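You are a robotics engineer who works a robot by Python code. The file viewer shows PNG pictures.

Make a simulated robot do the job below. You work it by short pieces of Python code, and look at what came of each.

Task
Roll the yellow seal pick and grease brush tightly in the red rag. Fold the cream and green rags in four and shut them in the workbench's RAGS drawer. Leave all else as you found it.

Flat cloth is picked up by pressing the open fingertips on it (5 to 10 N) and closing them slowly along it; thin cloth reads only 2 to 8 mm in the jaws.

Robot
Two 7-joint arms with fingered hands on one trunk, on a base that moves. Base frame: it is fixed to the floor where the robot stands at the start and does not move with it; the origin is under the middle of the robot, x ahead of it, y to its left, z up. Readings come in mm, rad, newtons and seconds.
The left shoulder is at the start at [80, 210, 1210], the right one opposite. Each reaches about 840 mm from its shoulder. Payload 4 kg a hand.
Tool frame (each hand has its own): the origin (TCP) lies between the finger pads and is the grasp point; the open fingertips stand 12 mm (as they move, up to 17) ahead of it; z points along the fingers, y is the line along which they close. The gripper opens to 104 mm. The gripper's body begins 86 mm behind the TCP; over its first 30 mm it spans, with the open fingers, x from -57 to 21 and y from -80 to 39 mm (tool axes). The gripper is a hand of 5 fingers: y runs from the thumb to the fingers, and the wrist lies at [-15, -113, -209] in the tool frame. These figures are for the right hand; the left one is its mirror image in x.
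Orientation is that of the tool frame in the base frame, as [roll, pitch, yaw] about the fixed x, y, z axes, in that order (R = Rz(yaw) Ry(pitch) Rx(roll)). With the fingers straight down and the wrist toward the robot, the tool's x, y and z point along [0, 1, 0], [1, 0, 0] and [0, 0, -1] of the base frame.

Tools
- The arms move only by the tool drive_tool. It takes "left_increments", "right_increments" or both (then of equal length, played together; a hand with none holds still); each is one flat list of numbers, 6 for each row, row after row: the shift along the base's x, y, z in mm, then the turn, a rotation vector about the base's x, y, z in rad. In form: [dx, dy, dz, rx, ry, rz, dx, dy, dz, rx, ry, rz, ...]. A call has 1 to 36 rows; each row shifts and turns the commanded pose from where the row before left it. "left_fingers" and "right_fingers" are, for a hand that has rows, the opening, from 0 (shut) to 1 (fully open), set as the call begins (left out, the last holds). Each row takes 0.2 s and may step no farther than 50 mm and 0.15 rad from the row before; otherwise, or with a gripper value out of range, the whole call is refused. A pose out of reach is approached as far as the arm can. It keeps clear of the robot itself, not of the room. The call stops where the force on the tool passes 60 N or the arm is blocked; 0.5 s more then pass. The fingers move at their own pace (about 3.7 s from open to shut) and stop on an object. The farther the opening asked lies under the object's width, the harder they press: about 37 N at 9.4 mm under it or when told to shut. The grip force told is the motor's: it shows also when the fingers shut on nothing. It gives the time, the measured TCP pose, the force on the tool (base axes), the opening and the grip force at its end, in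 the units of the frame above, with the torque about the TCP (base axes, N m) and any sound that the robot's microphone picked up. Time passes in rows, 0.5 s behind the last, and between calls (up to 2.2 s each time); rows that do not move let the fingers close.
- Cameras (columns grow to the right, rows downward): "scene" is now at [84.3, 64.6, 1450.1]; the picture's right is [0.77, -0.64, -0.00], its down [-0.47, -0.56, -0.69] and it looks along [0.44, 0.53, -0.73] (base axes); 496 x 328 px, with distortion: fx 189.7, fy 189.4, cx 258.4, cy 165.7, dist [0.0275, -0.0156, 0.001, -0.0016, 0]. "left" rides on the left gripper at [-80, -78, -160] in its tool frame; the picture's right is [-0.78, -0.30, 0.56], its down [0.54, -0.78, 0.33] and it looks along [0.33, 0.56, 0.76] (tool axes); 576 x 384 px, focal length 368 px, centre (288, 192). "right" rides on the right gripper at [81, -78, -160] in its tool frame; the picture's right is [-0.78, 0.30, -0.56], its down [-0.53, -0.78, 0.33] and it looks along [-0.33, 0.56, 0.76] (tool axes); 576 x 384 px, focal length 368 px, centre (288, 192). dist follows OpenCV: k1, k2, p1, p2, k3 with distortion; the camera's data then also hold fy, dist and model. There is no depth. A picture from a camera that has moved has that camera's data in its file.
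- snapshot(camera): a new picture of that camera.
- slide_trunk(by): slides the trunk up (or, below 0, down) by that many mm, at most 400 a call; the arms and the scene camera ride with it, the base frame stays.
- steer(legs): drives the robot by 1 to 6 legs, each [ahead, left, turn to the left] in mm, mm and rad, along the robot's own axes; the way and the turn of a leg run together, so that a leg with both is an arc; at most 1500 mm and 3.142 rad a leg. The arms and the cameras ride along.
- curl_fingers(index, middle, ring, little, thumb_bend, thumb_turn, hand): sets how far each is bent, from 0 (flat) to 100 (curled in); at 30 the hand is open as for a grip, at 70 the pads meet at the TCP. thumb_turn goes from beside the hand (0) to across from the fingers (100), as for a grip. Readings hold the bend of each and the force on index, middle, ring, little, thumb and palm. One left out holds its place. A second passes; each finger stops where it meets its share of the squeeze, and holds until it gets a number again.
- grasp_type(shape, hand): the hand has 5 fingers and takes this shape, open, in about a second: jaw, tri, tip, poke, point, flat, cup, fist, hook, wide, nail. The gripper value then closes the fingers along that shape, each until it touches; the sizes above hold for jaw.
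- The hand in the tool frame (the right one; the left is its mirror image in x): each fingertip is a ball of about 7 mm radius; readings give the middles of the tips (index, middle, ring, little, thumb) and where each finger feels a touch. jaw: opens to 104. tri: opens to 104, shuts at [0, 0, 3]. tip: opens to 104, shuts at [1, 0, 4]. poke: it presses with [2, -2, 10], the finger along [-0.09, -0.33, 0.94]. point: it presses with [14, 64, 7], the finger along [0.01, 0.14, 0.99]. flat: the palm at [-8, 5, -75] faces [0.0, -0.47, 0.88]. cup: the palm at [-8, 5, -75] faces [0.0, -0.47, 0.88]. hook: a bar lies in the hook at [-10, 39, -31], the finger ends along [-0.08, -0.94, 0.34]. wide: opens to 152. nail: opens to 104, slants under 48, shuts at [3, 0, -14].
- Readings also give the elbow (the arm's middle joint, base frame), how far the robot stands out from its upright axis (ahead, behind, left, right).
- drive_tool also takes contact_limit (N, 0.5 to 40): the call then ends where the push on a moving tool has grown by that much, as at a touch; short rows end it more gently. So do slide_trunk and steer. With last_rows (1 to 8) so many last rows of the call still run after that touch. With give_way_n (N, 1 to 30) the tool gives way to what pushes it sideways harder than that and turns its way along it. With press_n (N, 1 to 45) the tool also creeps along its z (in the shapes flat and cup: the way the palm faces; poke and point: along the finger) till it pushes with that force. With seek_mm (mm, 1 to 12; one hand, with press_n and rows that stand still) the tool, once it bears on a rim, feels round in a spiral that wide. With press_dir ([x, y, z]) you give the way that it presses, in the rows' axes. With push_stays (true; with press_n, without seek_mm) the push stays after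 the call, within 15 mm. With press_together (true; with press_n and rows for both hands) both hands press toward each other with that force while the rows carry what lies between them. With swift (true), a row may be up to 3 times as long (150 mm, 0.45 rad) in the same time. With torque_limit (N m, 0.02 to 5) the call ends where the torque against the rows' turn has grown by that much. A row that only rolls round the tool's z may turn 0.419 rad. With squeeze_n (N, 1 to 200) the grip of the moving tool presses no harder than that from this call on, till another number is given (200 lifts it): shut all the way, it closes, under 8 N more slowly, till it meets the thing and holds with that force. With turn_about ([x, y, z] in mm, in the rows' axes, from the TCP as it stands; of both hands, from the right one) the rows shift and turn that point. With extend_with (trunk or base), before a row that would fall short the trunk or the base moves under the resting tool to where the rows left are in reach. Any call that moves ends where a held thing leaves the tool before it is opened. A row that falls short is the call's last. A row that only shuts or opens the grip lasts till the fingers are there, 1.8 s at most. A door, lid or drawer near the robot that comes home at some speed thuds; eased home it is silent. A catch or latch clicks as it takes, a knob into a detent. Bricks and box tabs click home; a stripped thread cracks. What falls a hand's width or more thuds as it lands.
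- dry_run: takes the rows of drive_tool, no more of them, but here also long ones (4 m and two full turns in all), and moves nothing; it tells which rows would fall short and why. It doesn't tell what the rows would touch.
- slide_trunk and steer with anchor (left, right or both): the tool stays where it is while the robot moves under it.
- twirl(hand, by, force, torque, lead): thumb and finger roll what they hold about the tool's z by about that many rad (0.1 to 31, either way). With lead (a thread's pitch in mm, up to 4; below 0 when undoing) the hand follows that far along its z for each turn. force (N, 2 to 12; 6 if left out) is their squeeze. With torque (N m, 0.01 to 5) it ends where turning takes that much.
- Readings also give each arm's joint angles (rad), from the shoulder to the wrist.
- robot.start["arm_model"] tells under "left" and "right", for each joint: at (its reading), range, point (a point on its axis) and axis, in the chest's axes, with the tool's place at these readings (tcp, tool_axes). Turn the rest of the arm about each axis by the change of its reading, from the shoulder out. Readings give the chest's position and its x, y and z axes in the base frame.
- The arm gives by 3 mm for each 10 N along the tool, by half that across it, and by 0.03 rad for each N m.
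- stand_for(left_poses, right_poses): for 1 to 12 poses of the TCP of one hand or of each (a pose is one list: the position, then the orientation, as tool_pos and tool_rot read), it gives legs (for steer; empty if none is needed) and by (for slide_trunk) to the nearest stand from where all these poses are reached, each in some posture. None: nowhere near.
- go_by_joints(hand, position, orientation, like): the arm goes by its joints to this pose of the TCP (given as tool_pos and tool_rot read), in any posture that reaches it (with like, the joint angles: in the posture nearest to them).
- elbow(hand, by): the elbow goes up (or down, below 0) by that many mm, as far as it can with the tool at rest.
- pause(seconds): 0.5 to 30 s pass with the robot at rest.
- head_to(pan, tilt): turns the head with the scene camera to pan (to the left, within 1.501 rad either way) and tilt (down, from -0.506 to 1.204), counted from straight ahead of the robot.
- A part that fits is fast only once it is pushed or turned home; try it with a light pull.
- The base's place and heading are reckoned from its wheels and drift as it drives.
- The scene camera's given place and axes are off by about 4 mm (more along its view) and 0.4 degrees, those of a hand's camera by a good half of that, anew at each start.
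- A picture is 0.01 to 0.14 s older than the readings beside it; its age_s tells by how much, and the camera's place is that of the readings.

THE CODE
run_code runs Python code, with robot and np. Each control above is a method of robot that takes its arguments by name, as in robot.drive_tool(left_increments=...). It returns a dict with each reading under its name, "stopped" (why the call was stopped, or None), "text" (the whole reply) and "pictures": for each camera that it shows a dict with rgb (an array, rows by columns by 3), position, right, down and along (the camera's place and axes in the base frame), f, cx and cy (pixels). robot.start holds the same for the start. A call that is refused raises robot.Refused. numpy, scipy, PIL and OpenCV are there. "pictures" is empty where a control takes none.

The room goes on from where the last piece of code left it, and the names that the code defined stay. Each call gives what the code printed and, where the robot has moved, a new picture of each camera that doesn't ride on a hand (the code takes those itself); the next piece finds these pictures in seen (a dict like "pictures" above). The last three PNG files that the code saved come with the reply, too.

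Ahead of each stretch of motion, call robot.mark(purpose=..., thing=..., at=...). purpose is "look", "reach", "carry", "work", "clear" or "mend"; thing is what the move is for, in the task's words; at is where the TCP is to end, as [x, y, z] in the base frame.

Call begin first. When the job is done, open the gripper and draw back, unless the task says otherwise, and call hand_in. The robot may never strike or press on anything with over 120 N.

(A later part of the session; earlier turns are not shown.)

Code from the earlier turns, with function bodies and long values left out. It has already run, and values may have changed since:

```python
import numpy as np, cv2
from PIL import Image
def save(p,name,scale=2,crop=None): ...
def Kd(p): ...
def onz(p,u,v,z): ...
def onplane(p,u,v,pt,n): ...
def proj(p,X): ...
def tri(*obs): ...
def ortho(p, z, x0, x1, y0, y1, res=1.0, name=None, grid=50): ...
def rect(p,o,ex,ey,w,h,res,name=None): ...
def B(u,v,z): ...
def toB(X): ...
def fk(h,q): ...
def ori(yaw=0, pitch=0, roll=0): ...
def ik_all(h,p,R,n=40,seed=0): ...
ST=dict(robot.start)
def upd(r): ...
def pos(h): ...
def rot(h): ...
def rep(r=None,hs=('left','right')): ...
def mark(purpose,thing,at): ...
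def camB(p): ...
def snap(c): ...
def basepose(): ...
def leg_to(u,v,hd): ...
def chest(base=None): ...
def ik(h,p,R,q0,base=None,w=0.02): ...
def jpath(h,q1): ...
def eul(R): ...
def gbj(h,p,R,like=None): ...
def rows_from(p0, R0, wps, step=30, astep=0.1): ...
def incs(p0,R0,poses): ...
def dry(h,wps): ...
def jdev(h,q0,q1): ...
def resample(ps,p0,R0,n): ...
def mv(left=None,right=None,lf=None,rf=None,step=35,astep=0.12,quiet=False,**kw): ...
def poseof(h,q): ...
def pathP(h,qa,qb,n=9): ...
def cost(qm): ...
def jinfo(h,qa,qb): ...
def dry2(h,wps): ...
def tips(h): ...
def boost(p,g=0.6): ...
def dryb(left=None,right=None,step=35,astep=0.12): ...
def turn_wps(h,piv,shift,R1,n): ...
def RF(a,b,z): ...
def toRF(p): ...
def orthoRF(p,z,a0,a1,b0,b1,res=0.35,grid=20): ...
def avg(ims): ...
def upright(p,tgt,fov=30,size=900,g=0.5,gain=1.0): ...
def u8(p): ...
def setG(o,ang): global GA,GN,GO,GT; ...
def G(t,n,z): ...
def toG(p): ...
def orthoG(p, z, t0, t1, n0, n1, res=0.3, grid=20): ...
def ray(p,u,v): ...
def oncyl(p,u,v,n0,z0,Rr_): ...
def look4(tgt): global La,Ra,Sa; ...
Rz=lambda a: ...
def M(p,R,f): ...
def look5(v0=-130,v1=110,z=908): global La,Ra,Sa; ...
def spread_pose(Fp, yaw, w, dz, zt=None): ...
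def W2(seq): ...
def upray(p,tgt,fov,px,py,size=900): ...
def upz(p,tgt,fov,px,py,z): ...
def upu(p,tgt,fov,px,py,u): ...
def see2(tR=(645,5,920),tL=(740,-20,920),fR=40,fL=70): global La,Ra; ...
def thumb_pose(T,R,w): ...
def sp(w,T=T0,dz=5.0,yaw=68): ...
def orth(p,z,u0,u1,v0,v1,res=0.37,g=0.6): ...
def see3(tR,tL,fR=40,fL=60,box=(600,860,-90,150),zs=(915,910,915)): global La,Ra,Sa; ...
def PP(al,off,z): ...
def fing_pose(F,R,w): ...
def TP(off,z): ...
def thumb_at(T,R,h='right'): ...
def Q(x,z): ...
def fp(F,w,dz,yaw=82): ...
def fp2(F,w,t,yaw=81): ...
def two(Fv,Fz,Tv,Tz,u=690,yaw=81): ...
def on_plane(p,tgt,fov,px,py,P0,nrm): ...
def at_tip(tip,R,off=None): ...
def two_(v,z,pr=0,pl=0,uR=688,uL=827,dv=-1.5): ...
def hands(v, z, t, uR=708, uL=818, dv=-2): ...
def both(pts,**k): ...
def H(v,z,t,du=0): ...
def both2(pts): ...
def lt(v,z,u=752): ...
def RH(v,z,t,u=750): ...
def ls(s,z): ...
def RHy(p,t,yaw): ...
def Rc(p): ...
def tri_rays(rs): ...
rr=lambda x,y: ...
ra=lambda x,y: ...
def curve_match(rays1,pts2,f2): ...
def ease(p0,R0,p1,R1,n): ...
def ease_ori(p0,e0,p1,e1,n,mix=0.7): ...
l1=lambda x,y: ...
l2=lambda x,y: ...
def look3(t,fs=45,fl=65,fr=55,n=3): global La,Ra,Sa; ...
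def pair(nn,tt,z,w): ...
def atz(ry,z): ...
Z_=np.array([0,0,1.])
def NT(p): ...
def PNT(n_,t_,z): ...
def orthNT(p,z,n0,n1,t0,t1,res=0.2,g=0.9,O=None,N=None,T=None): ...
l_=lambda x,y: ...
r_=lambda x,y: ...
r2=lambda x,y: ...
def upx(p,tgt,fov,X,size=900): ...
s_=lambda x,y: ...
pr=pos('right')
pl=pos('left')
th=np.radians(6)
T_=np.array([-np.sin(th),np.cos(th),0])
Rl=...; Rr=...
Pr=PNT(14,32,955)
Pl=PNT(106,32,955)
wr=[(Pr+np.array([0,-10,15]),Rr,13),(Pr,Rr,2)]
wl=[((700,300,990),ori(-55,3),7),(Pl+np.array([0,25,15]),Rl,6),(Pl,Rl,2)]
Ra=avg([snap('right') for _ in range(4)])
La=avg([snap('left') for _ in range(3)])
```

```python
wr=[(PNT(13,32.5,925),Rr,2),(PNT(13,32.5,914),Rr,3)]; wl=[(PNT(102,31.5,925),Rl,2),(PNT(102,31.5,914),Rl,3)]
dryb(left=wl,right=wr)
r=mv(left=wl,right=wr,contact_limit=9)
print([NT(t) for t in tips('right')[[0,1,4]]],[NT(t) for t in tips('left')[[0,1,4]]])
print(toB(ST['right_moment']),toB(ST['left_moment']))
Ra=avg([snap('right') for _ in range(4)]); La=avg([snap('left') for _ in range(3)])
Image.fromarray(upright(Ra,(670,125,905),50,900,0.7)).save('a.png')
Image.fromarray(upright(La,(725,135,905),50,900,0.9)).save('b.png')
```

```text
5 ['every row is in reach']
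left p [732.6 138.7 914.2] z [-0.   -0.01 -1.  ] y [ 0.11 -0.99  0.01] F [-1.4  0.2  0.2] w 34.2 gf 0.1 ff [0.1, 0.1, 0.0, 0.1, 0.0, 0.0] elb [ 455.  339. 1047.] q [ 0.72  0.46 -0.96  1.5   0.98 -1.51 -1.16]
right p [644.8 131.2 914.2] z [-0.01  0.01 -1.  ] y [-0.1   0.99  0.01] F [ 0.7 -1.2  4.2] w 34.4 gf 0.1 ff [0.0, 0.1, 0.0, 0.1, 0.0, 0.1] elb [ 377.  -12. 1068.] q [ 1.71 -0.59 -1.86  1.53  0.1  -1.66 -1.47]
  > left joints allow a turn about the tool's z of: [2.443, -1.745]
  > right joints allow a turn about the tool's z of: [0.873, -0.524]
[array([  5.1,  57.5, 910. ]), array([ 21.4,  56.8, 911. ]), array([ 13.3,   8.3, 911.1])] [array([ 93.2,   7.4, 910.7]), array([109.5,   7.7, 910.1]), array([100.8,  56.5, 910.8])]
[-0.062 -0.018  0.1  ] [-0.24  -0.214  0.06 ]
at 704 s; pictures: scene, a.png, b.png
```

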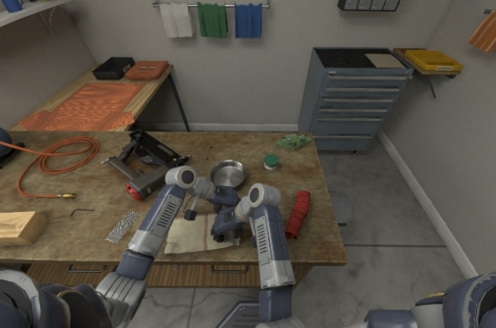

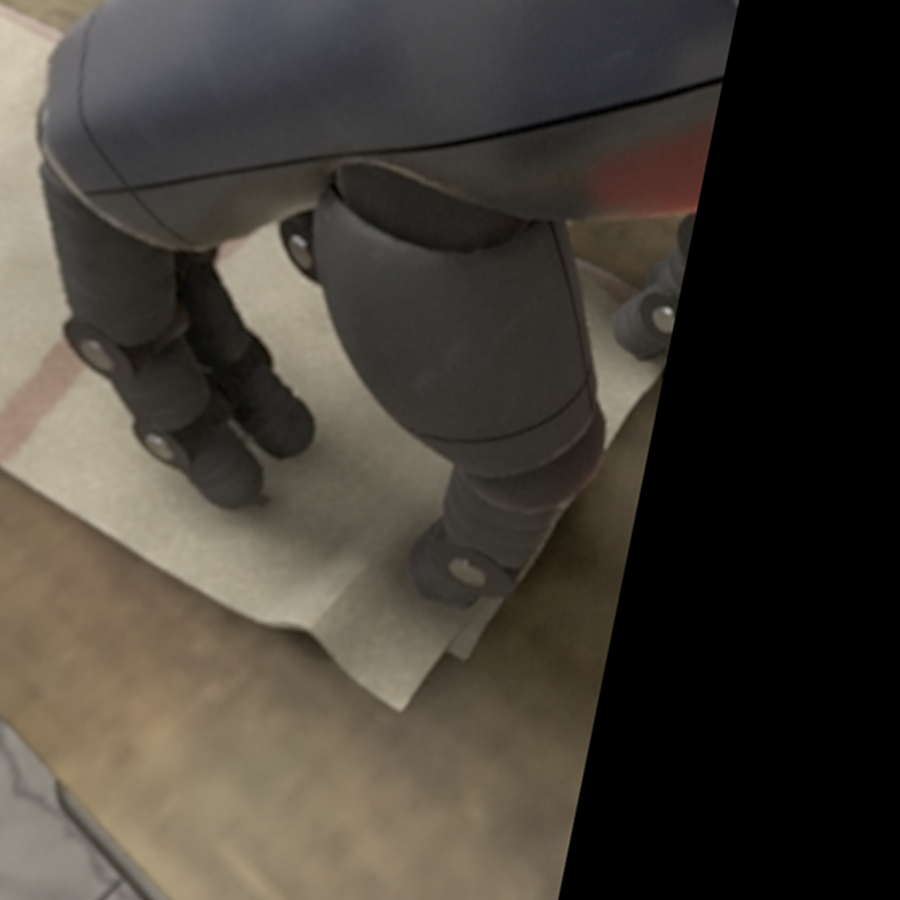

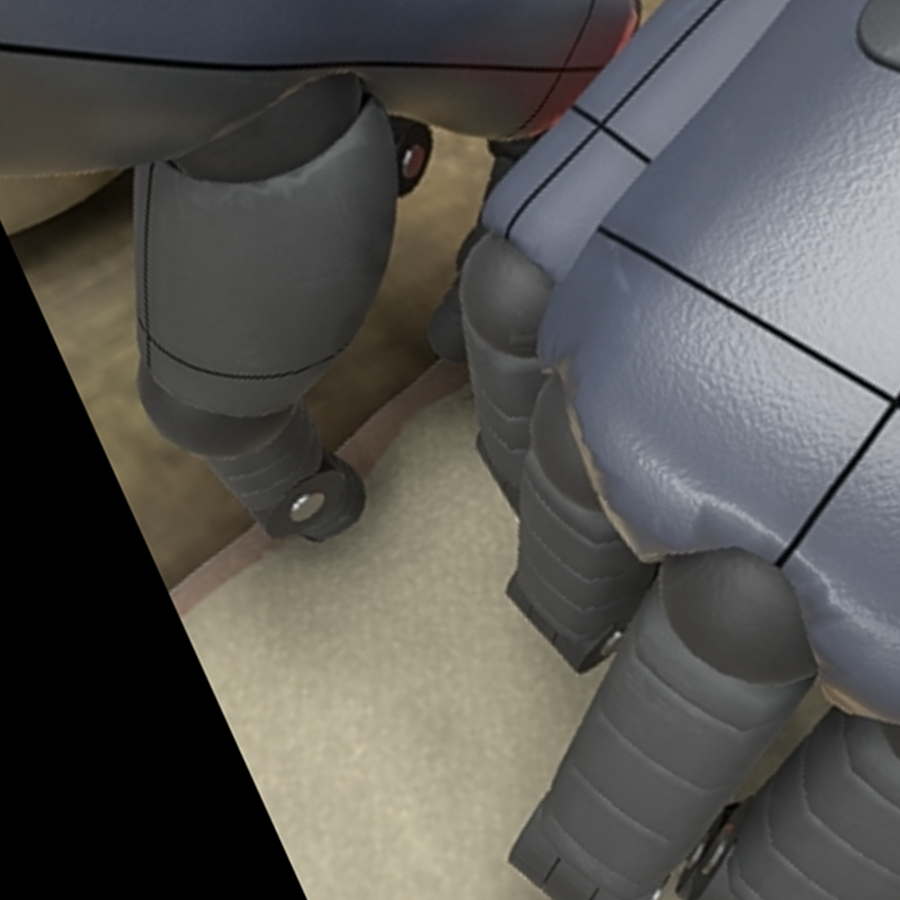

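```python
r=mv(left=[(None,None,3)],right=[(None,None,3)],press_n=8)
print([NT(t) for t in tips('right')[[0,1,4]]],[NT(t) for t in tips('left')[[0,1,4]]]); print(toB(ST['right_moment']),toB(ST['left_moment']))
r=mv(left=[(None,None,10)],right=[(None,None,10)],lf=0,rf=0,press_n=8,squeeze_n=15)
print([NT(t) for t in tips('right')[[0,1,4]]],[NT(t) for t in tips('left')[[0,1,4]]])
Ra=avg([snap('right') for _ in range(4)]); La=avg([snap('left') for _ in range(3)])
Image.fromarray(upright(Ra,(670,125,905),50,900,0.7)).save('a.png')
Image.fromarray(upright(La,(725,135,905),50,900,0.9)).save('b.png')
```

```text
left p [733.2 138.4 913.7] z [ 0.   -0.01 -1.  ] y [ 0.11 -0.99  0.01] F [0.7 1.8 6.7] w 34.0 gf 0.1 ff [0.0, 0.1, 0.0, 0.1, 0.0, 0.0] elb [ 455.  338. 1047.] q [ 0.72  0.46 -0.96  1.5   0.99 -1.5  -1.16]
right p [644.5 131.2 913.8] z [-0.01  0.01 -1.  ] y [-0.1   0.99  0.01] F [ 1.  -1.8  8.3] w 34.8 gf 0.0 ff [0.1, 0.0, 0.0, 0.0, 0.0, 0.0] elb [ 377.  -12. 1068.] q [ 1.71 -0.59 -1.87  1.52  0.09 -1.65 -1.47]
  > left joints allow a turn about the tool's z of: [2.443, -1.745]
  > right joints allow a turn about the tool's z of: [0.873, -0.349]
[array([  4.7,  57.4, 909.5]), array([ 21. ,  56.7, 910.5]), array([ 13. ,   8.2, 910.7])] [array([ 93.3,   7.3, 909.6]), array([110. ,   7.4, 909.7]), array([101.9,  56.8, 910.7])]
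[-0.069 -0.036  0.05 ] [-0.571 -0.045 -0.02 ]
left p [733.2 138.7 914. ] z [ 0.   -0.01 -1.  ] y [ 0.11 -0.99  0.01] F [-0.2  0.2  4.9] w 0.0 gf 14.9 ff [0.1, 0.1, 0.0, 0.1, 0.0, 0.0] elb [ 455.  338. 1047.] q [ 0.72  0.46 -0.96  1.5   0.98 -1.5  -1.16]
right p [645.1 131.3 914.7] z [-0.    0.01 -1.  ] y [-0.1   0.99  0.01] F [-0.4 -2.5  8.1] w 0.0 gf 14.9 ff [0.0, 0.0, 0.0, 0.0, 0.0, 0.0] elb [ 377.  -12. 1069.] q [ 1.71 -0.59 -1.87  1.53  0.09 -1.66 -1.47]
  > left joints allow a turn about the tool's z of: [2.443, -1.745]
  > right joints allow a turn about the tool's z of: [0.873, -0.524]
[array([  5.1,  37.4, 911. ]), array([ 23. ,  33.9, 909.8]), array([ 12.9,  22.9, 910.5])] [array([ 93.4,  22.6, 910.8]), array([109.3,  26.9, 909.4]), array([100.9,  39.3, 909.6])]
at 709 s; pictures: scene, a.png, b.png
```

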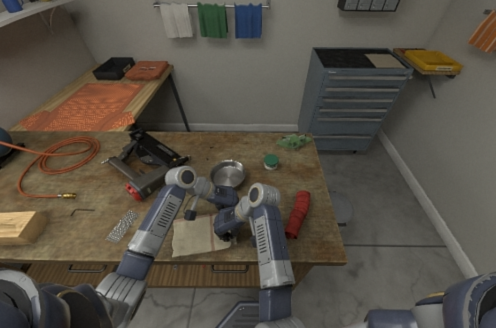

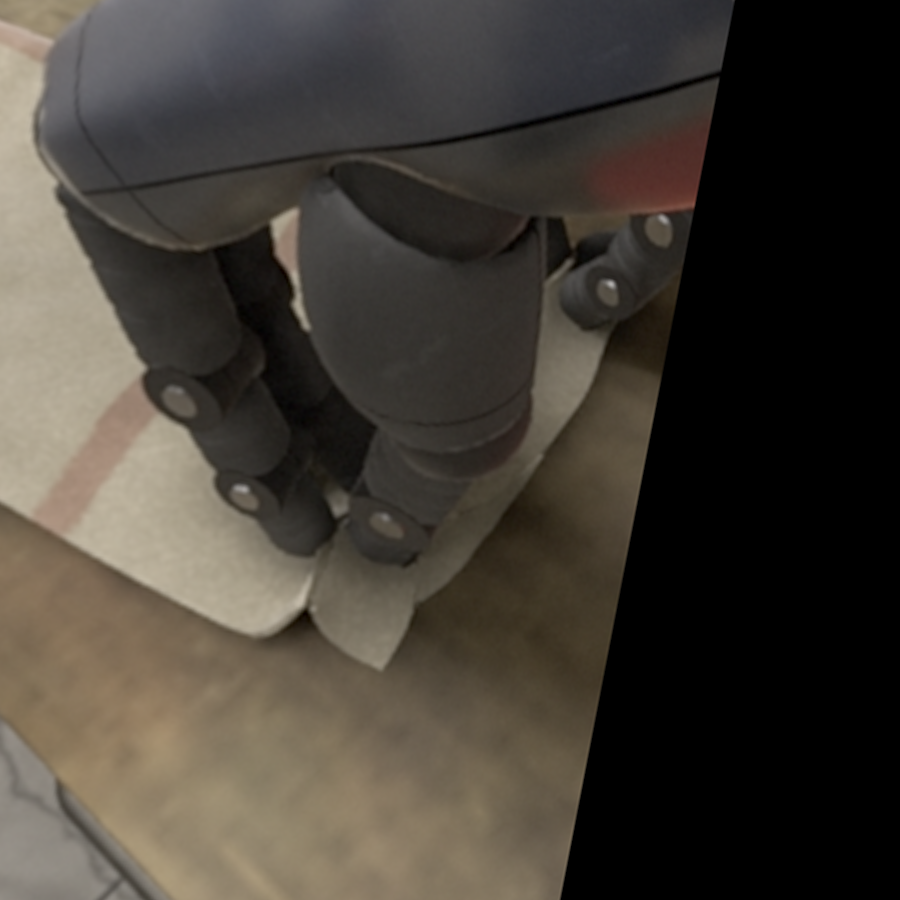

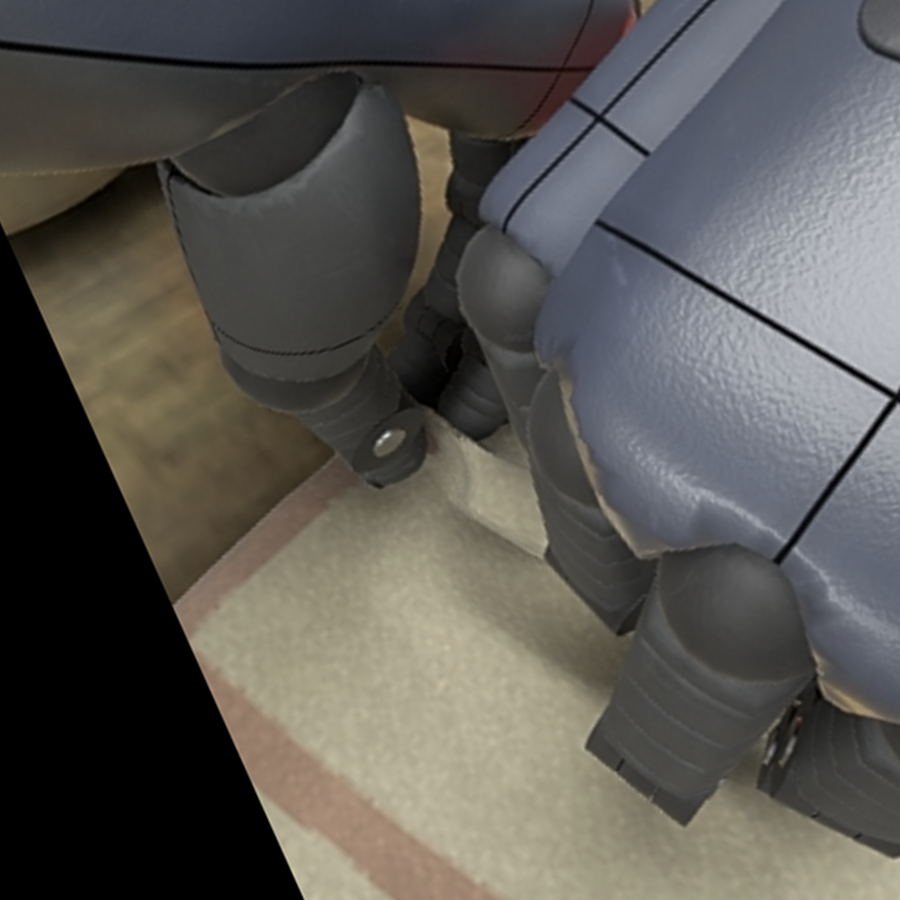

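```python
pr=pos('right'); pl=pos('left')
mark('work','cream rag',tuple(PNT(13,165,925)))
d=6*T_+30*Z_
r=mv(left=[(pl+d,None,3)],right=[(pr+d,None,3)])
Ra=avg([snap('right') for _ in range(4)]); La=avg([snap('left') for _ in range(3)]); Sa=avg([snap('scene') for _ in range(8)])
Image.fromarray(upright(Ra,(665,140,920),55,900,0.7)).save('a.png')
Image.fromarray(upright(La,(715,150,920),55,900,0.9)).save('b.png')
Image.fromarray(orthNT(Sa,903,-60,150,-30,280,0.33)).save('c.png')
```

```text
left p [731.9 145.4 940.8] z [-0.   -0.01 -1.  ] y [ 0.11 -0.99  0.01] F [-0.7  1.1 -0.3] w 0.0 gf 15.1 ff [0.1, 0.1, 0.0, 0.0, 0.0, 0.0] elb [ 461.  344. 1051.] q [ 0.72  0.49 -0.94  1.56  1.01 -1.57 -1.11]
right p [644.2 137.2 941.7] z [-0.01  0.01 -1.  ] y [-0.1   0.99  0.01] F [ 1.9 -0.6  0.1] w 0.0 gf 14.6 ff [0.1, 0.1, 0.1, 0.0, 0.0, 0.0] elb [ 379.   -1. 1076.] q [ 1.71 -0.64 -1.9   1.58  0.05 -1.72 -1.44]
  > left joints allow a turn about the tool's z of: [2.443, -1.745]
  > right joints allow a turn about the tool's z of: [0.873, -0.524]
at 710 s; pictures: scene, a.png, b.png, c.png
```

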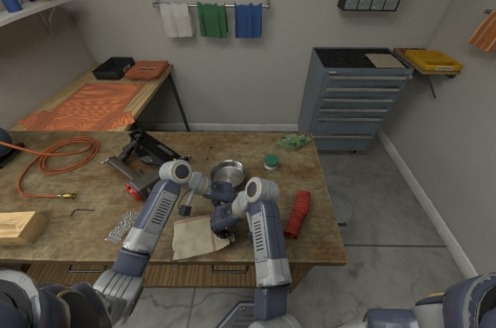

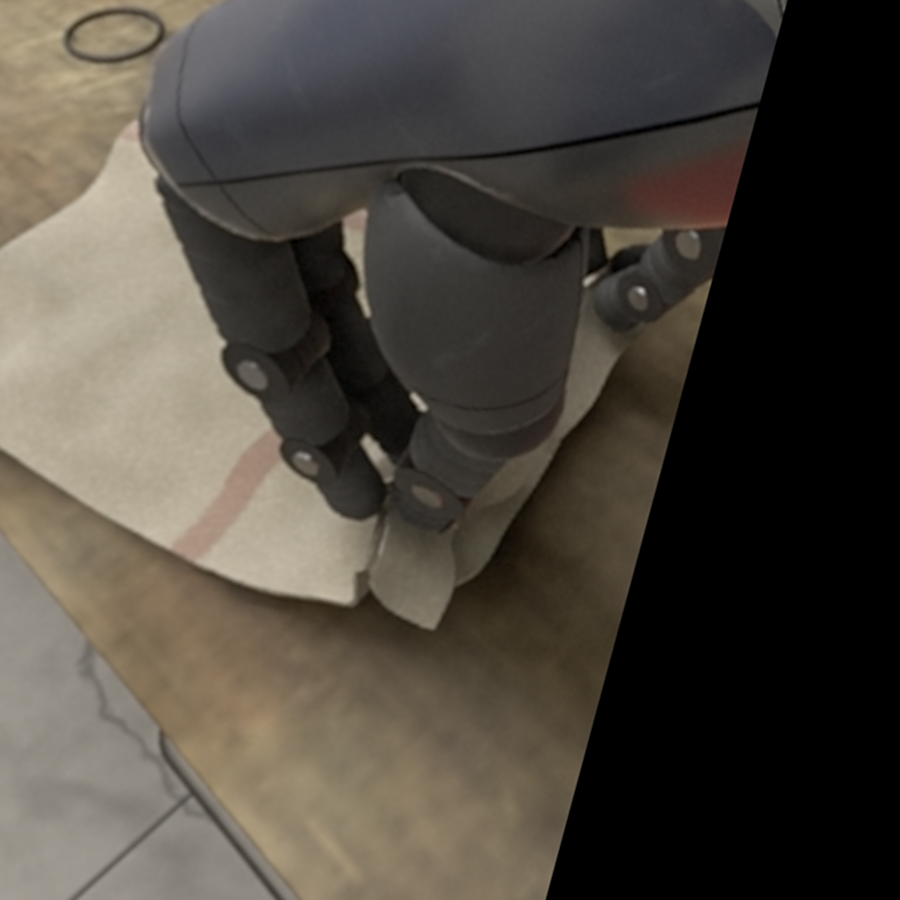

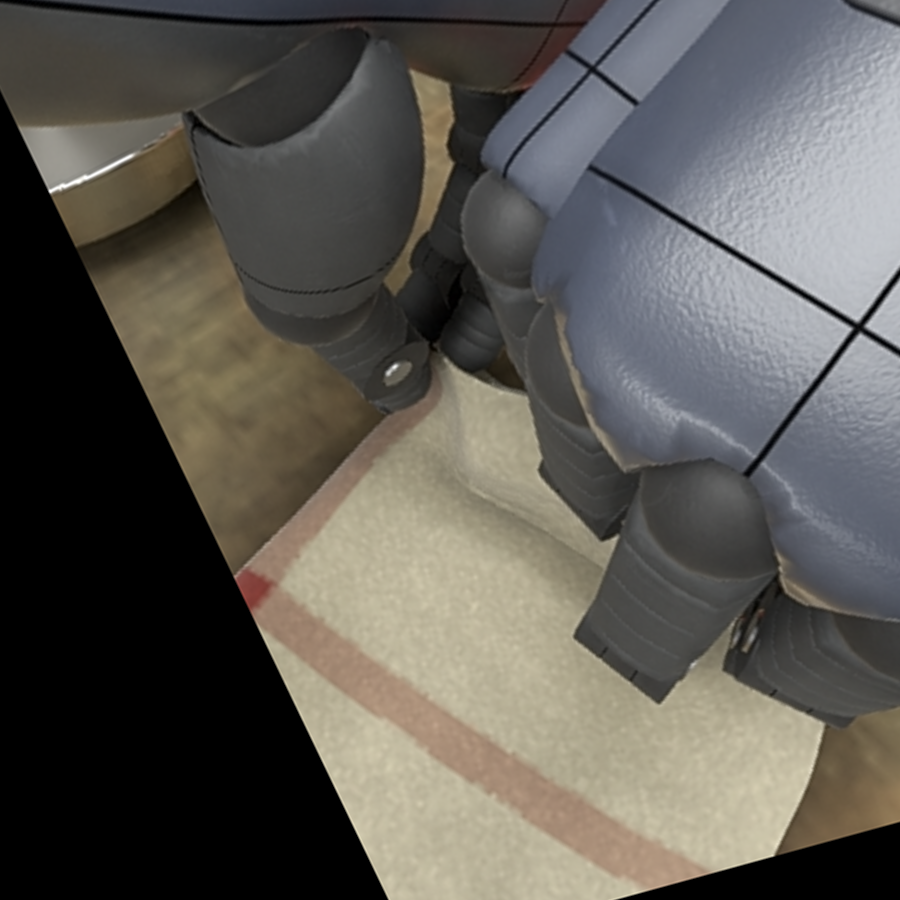

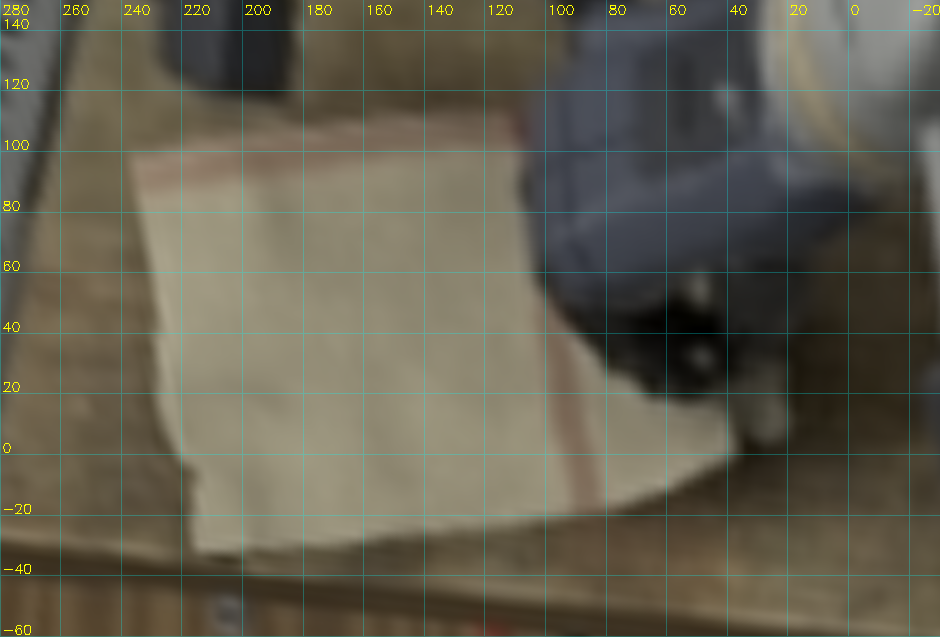

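```python
def arcpts(p0,p1,hmax,n):
    out=[]
    for k in range(1,n+1):
        s=k/n; a0=np.radians(32); a1=np.radians(158); a=a0+(a1-a0)*s
        f=(np.cos(a0)-np.cos(a))/(np.cos(a0)-np.cos(a1)); p=p0+(p1-p0)*f
        base=np.sin(a0)+(np.sin(a1)-np.sin(a0))*f
        out.append(p+Z_*(np.sin(a)-base)*hmax)
    return out
n=9
ar=arcpts(pos('right'),PNT(-1.5,155,931),56,n); al=arcpts(pos('left'),PNT(85,184,932),68,n)
print([NT(p) for p in ar]); print([NT(p) for p in al])
wr=[(p,ori(96+11*(k+1)/n,0.6),1) for k,p in enumerate(ar)]; wl=[(p,ori(-84+11*(k+1)/n,0.6),1) for k,p in enumerate(al)]
dryb(left=wl,right=wr)
```

```text
[array([ 12.1,  49. , 952.1]), array([ 10.5,  61.8, 960.1]), array([  8.6,  76.4, 965.2]), array([  6.6,  92.1, 967.1]), array([  4.5, 108. , 965.6]), array([  2.6, 123.1, 960.9]), array([  0.9, 136.4, 953.2]), array([ -0.5, 147.3, 943.1]), array([ -1.5, 155. , 931. ])]
[array([100. ,  50.6, 953.8]), array([ 98.2,  66.6, 964. ]), array([ 96.2,  85.1, 970.7]), array([ 93.9, 104.9, 973.5]), array([ 91.7, 124.8, 972.3]), array([ 89.5, 143.8, 967.2]), array([ 87.6, 160.6, 958.3]), array([ 86.1, 174.3, 946.4]), array([ 85., 184., 932.])]
9 ['every row is in reach']
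at 710 s; pictures: scene
```

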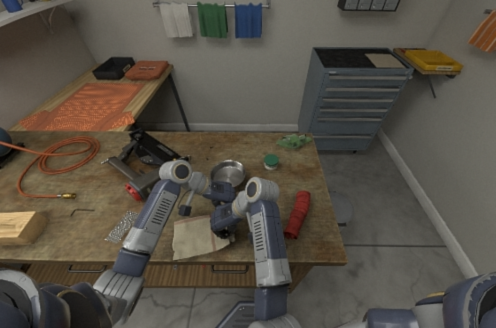

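```python
r=mv(left=wl,right=wr)
Ra=avg([snap('right') for _ in range(4)]); La=avg([snap('left') for _ in range(3)]); Sa=avg([snap('scene') for _ in range(8)])
Image.fromarray(upright(Ra,tuple(PNT(15,155,915)),55,900,0.7)).save('a.png')
Image.fromarray(upright(La,tuple(PNT(80,180,915)),55,900,0.9)).save('b.png')
Image.fromarray(np.hstack([orthNT(Ra,905,-60,150,50,270,0.33),orthNT(La,905,-60,150,50,270,0.33)])).save('c.png')
```

```text
left p [699.9 289.4 931.4] z [ 0.   -0.01 -1.  ] y [ 0.29 -0.96  0.01] F [-0.5  1.3  0.5] w 0.0 gf 15.0 ff [0.0, 0.1, 0.1, 0.0, 0.0, 0.1] elb [ 403.  340. 1038.] q [ 1.12  0.38 -0.83  1.61  0.96 -1.76 -1.35]
right p [617.1 251.5 931.4] z [-0.    0.01 -1.  ] y [-0.29  0.96  0.01] F [1.1 0.1 3.7] w 0.0 gf 14.4 ff [0.0, 0.1, 0.1, 0.0, 0.0, 0.0] elb [ 383.   39. 1111.] q [ 1.7  -0.82 -1.98  1.23 -0.08 -1.54 -1.46]
  > left joints allow a turn about the tool's z of: [2.443, -1.92]
  > right joints allow a turn about the tool's z of: [0.873, -0.524]
at 712 s; pictures: scene, a.png, b.png, c.png
```

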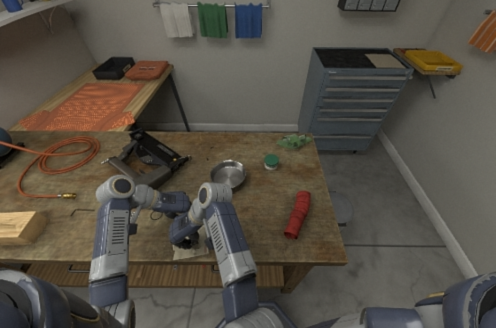

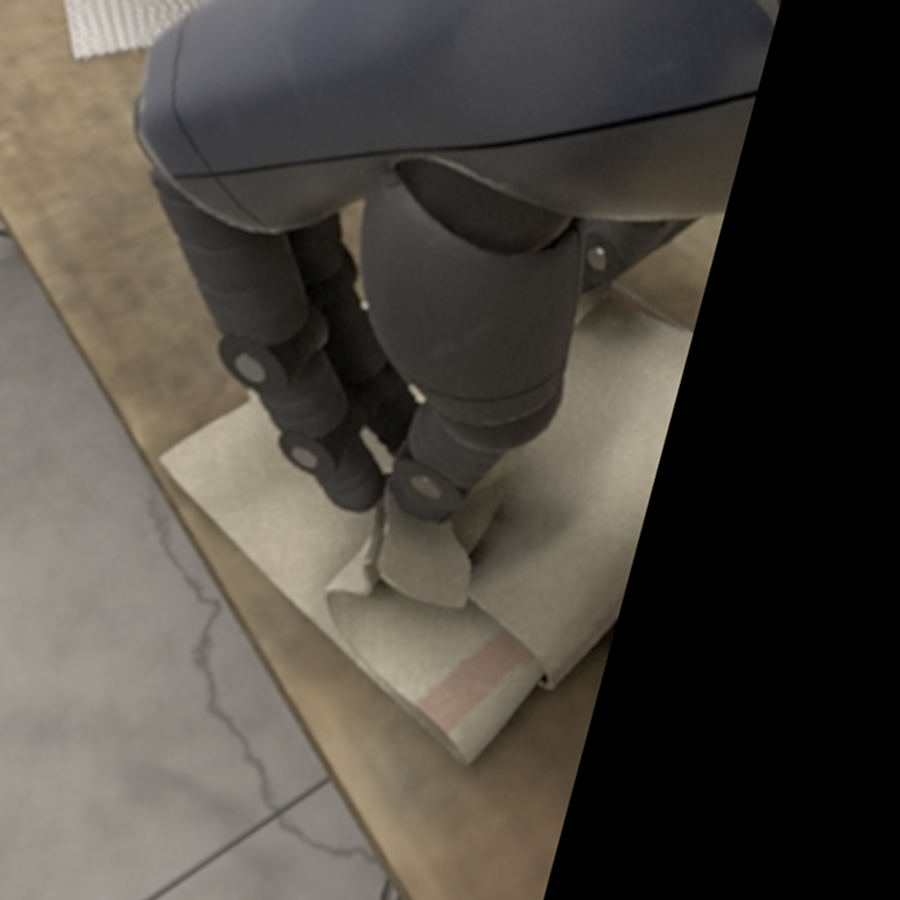

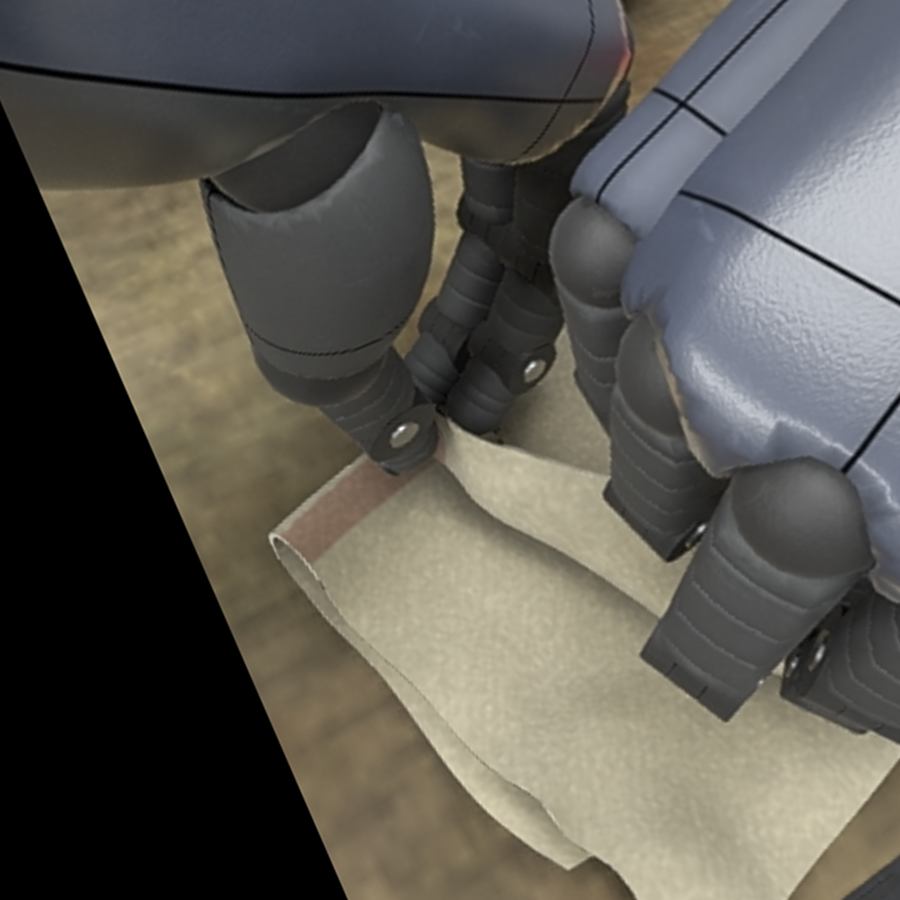

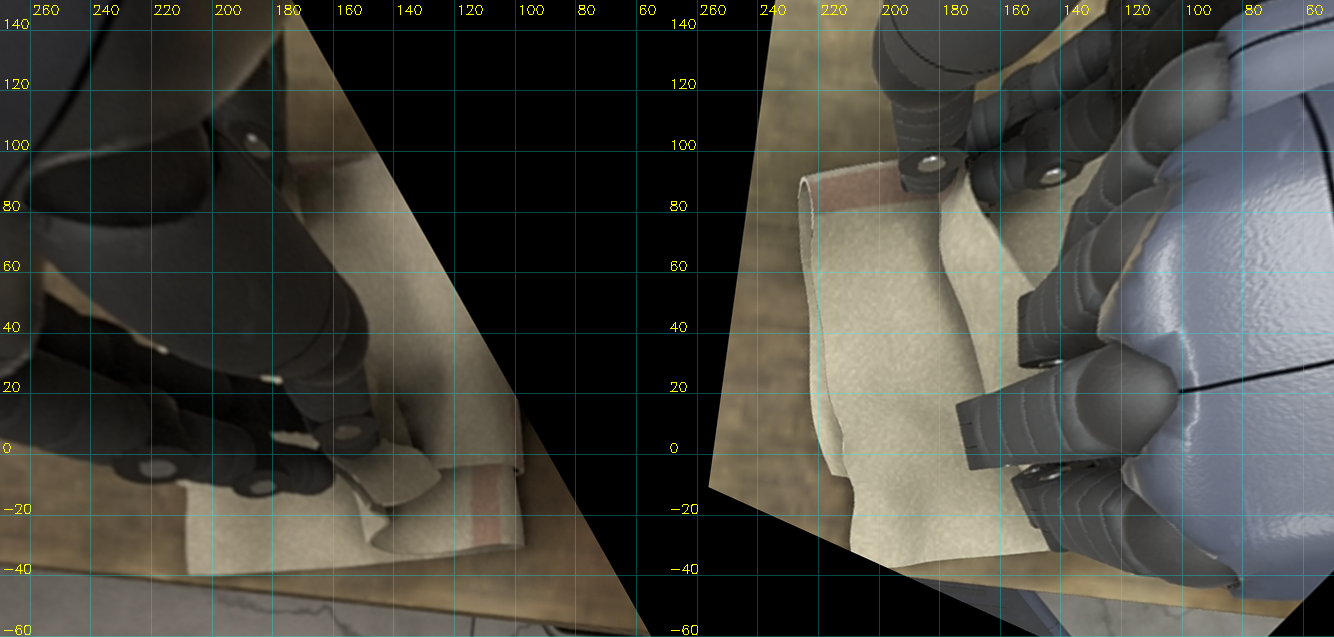

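```python
mark('mend','cream rag',tuple(PNT(16,30,916)))
Rr2=ori(103,0.6); Rl2=ori(-77,0.6)
ar2=ar[-2::-1]+[PNT(14,37,940),PNT(15,29,926),PNT(15.5,26,916)]
al2=al[-2::-1]+[PNT(102.5,40,940),PNT(103.5,34,926),PNT(104,32,915.5)]
m=len(ar2)
wr=[(p,ori(107-7*min(1,(k+1)/8),0.6),1) for k,p in enumerate(ar2)]; wl=[(p,ori(-73-7*min(1,(k+1)/8),0.6),1) for k,p in enumerate(al2)]
dryb(left=wl,right=wr)
r=mv(left=wl,right=wr)
Ra=avg([snap('right') for _ in range(3)]); Sa=avg([snap('scene') for _ in range(8)])
Image.fromarray(upright(Ra,tuple(PNT(25,40,910)),55,900,0.7)).save('a.png')
Image.fromarray(orthNT(Sa,903,-60,150,-30,280,0.33)).save('c.png')
```

```text
11 ['every row is in reach']
left p [735.3 138.8 915.9] z [ 0.01 -0.01 -1.  ] y [ 0.17 -0.98  0.02] F [ 0.4 -0.2  0.7] w 0.0 gf 15.5 ff [0.0, 0.0, 0.1, 0.1, 0.0, 0.1] elb [ 448.  332. 1043.] q [ 0.72  0.43 -0.93  1.53  0.94 -1.49 -1.11]
right p [647.4 124.4 916.9] z [ 0.    0.01 -1.  ] y [-0.17  0.98  0.01] F [ 0.9 -1.1  4.7] w 0.0 gf 14.8 ff [0.0, 0.0, 0.1, 0.0, 0.1, 0.0] elb [ 383.    3. 1079.] q [ 1.73 -0.65 -1.82  1.52  0.03 -1.71 -1.59]
  > left joints allow a turn about the tool's z of: [2.443, -1.745]
  > right joints allow a turn about the tool's z of: [0.873, -0.349]
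at 715 s; pictures: scene, a.png, c.png
```

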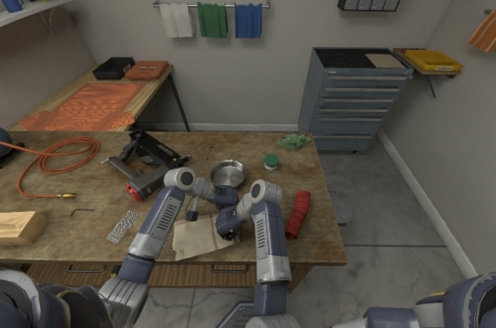

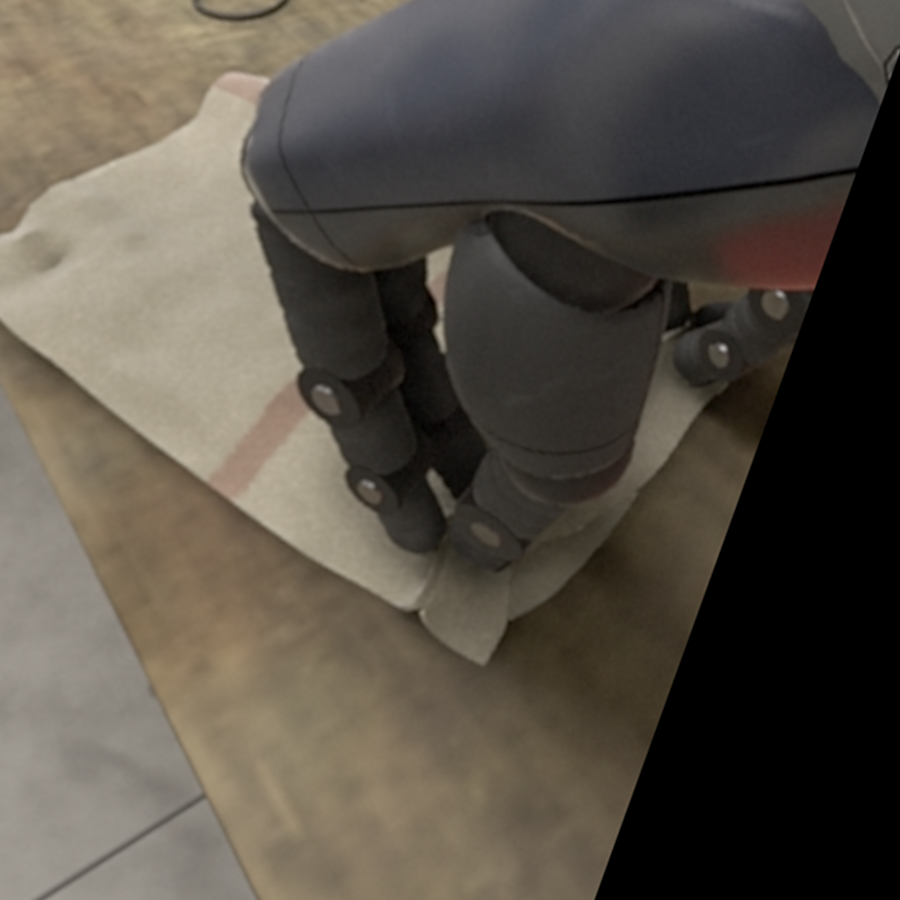

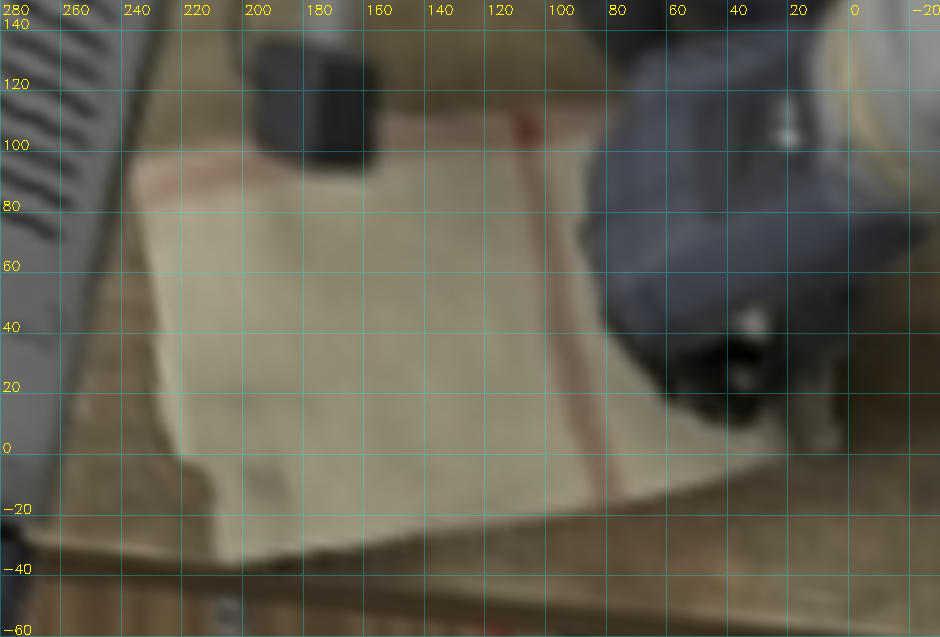

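```python
pr=pos('right'); pl=pos('left'); Td=np.array([-np.sin(np.radians(10)),np.cos(np.radians(10)),0])
r=mv(left=[(pl-15*Td,None,7)],right=[(pr-17*Td,None,7)],lf=0.33,rf=0.33,press_n=3,press_dir=(0,0,-1))
pr=pos('right'); pl=pos('left')
wr=[(pr+20*Z_,None,1),(PNT(-22,25,958),ori(104,0.6),4),(None,None,3)]
wl=[(pl+20*Z_,None,1),(PNT(85,110,975),ori(-78,0.6),3),(PNT(-20,185,962),ori(-76,0.6),4)]
dryb(left=wl,right=wr)
```

```text
left p [738.1 124.4 913.1] z [ 0.01 -0.01 -1.  ] y [ 0.17 -0.98  0.02] F [-0.7  0.9  0.3] w 30.8 gf 0.0 ff [0.0, 0.1, 0.0, 0.0, 0.1, 0.0] elb [ 453.  329. 1043.] q [ 0.68  0.43 -0.94  1.52  0.94 -1.46 -1.09]
right p [650.2 107.  913.8] z [ 0.    0.01 -1.  ] y [-0.17  0.98  0.01] F [-0.8  2.1  1.5] w 34.8 gf 0.1 ff [0.0, 0.0, 0.0, 0.1, 0.0, 0.1] elb [ 385.   -3. 1075.] q [ 1.75 -0.63 -1.8   1.53  0.05 -1.74 -1.62]
  > left joints allow a turn about the tool's z of: [2.443, -1.745]
  > right joints allow a turn about the tool's z of: [0.873, -0.349]
8 ['every row is in reach']
at 717 s; pictures: scene
```

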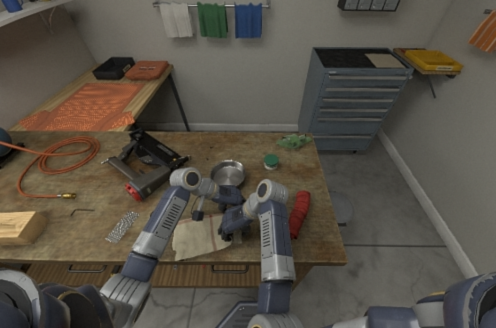

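```python
r=mv(left=wl,right=wr,lf=0.5,rf=0.5)
upd(robot.grasp_type(shape='tip',hand='right')); upd(robot.grasp_type(shape='tip',hand='left')); rep()
Ra=avg([snap('right') for _ in range(4)]); La=avg([snap('left') for _ in range(3)]); Sa=avg([snap('scene') for _ in range(8)])
Image.fromarray(upright(Ra,tuple(PNT(15,40,905)),60,900,0.7)).save('a.png')
Image.fromarray(upright(La,tuple(PNT(5,180,905)),60,900,0.9)).save('b.png')
Image.fromarray(np.vstack([orthNT(Ra,902.5,-60,130,-40,260,0.3),orthNT(La,902.5,-60,130,-40,260,0.3)])).save('c.png')
```

```text
left p [596.2 278.8 962.6] z [ 0.   -0.01 -1.  ] y [ 0.24 -0.97  0.01] F [ 0.2  1.  -0.2] w 50.0 gf 0.0 ff [0.0, 0.0, 0.1, 0.0, 0.0, 0.0] elb [ 338.  293. 1026.] q [ 1.87  0.2  -1.37  1.98  0.95 -2.01 -1.42]
right p [610.5 119.8 958.2] z [-0.    0.01 -1.  ] y [-0.25  0.97  0.01] F [ 1.3 -0.5  0.5] w 52.0 gf 0.0 ff [0.0, 0.1, 0.0, 0.0, 0.1, 0.1] elb [ 363.    2. 1079.] q [ 1.62 -0.65 -1.82  1.69  0.04 -1.87 -1.56]
  > left joints allow a turn about the tool's z of: [3.491, 0.0]
  > right joints allow a turn about the tool's z of: [0.698, -0.175]
left p [596.5 279.2 962.4] z [ 0.   -0.01 -1.  ] y [ 0.24 -0.97  0.01] F [0.1 0.9 1.4] w 91.6 gf 0.1 ff [0.1, 0.1, 0.0, 0.0, 0.0, 0.0] elb [ 338.  294. 1026.] q [ 1.86  0.21 -1.36  1.98  0.95 -2.01 -1.41]
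right p [610.6 119.7 958.1] z [-0.    0.01 -1.  ] y [-0.25  0.97  0.01] F [ 1.5 -0.5  0.9] w 96.0 gf 0.1 ff [0.0, 0.0, 0.0, 0.1, 0.1, 0.0] elb [ 363.    2. 1078.] q [ 1.62 -0.65 -1.81  1.7   0.04 -1.87 -1.56]
at 722 s; pictures: scene, a.png, b.png, c.png
```

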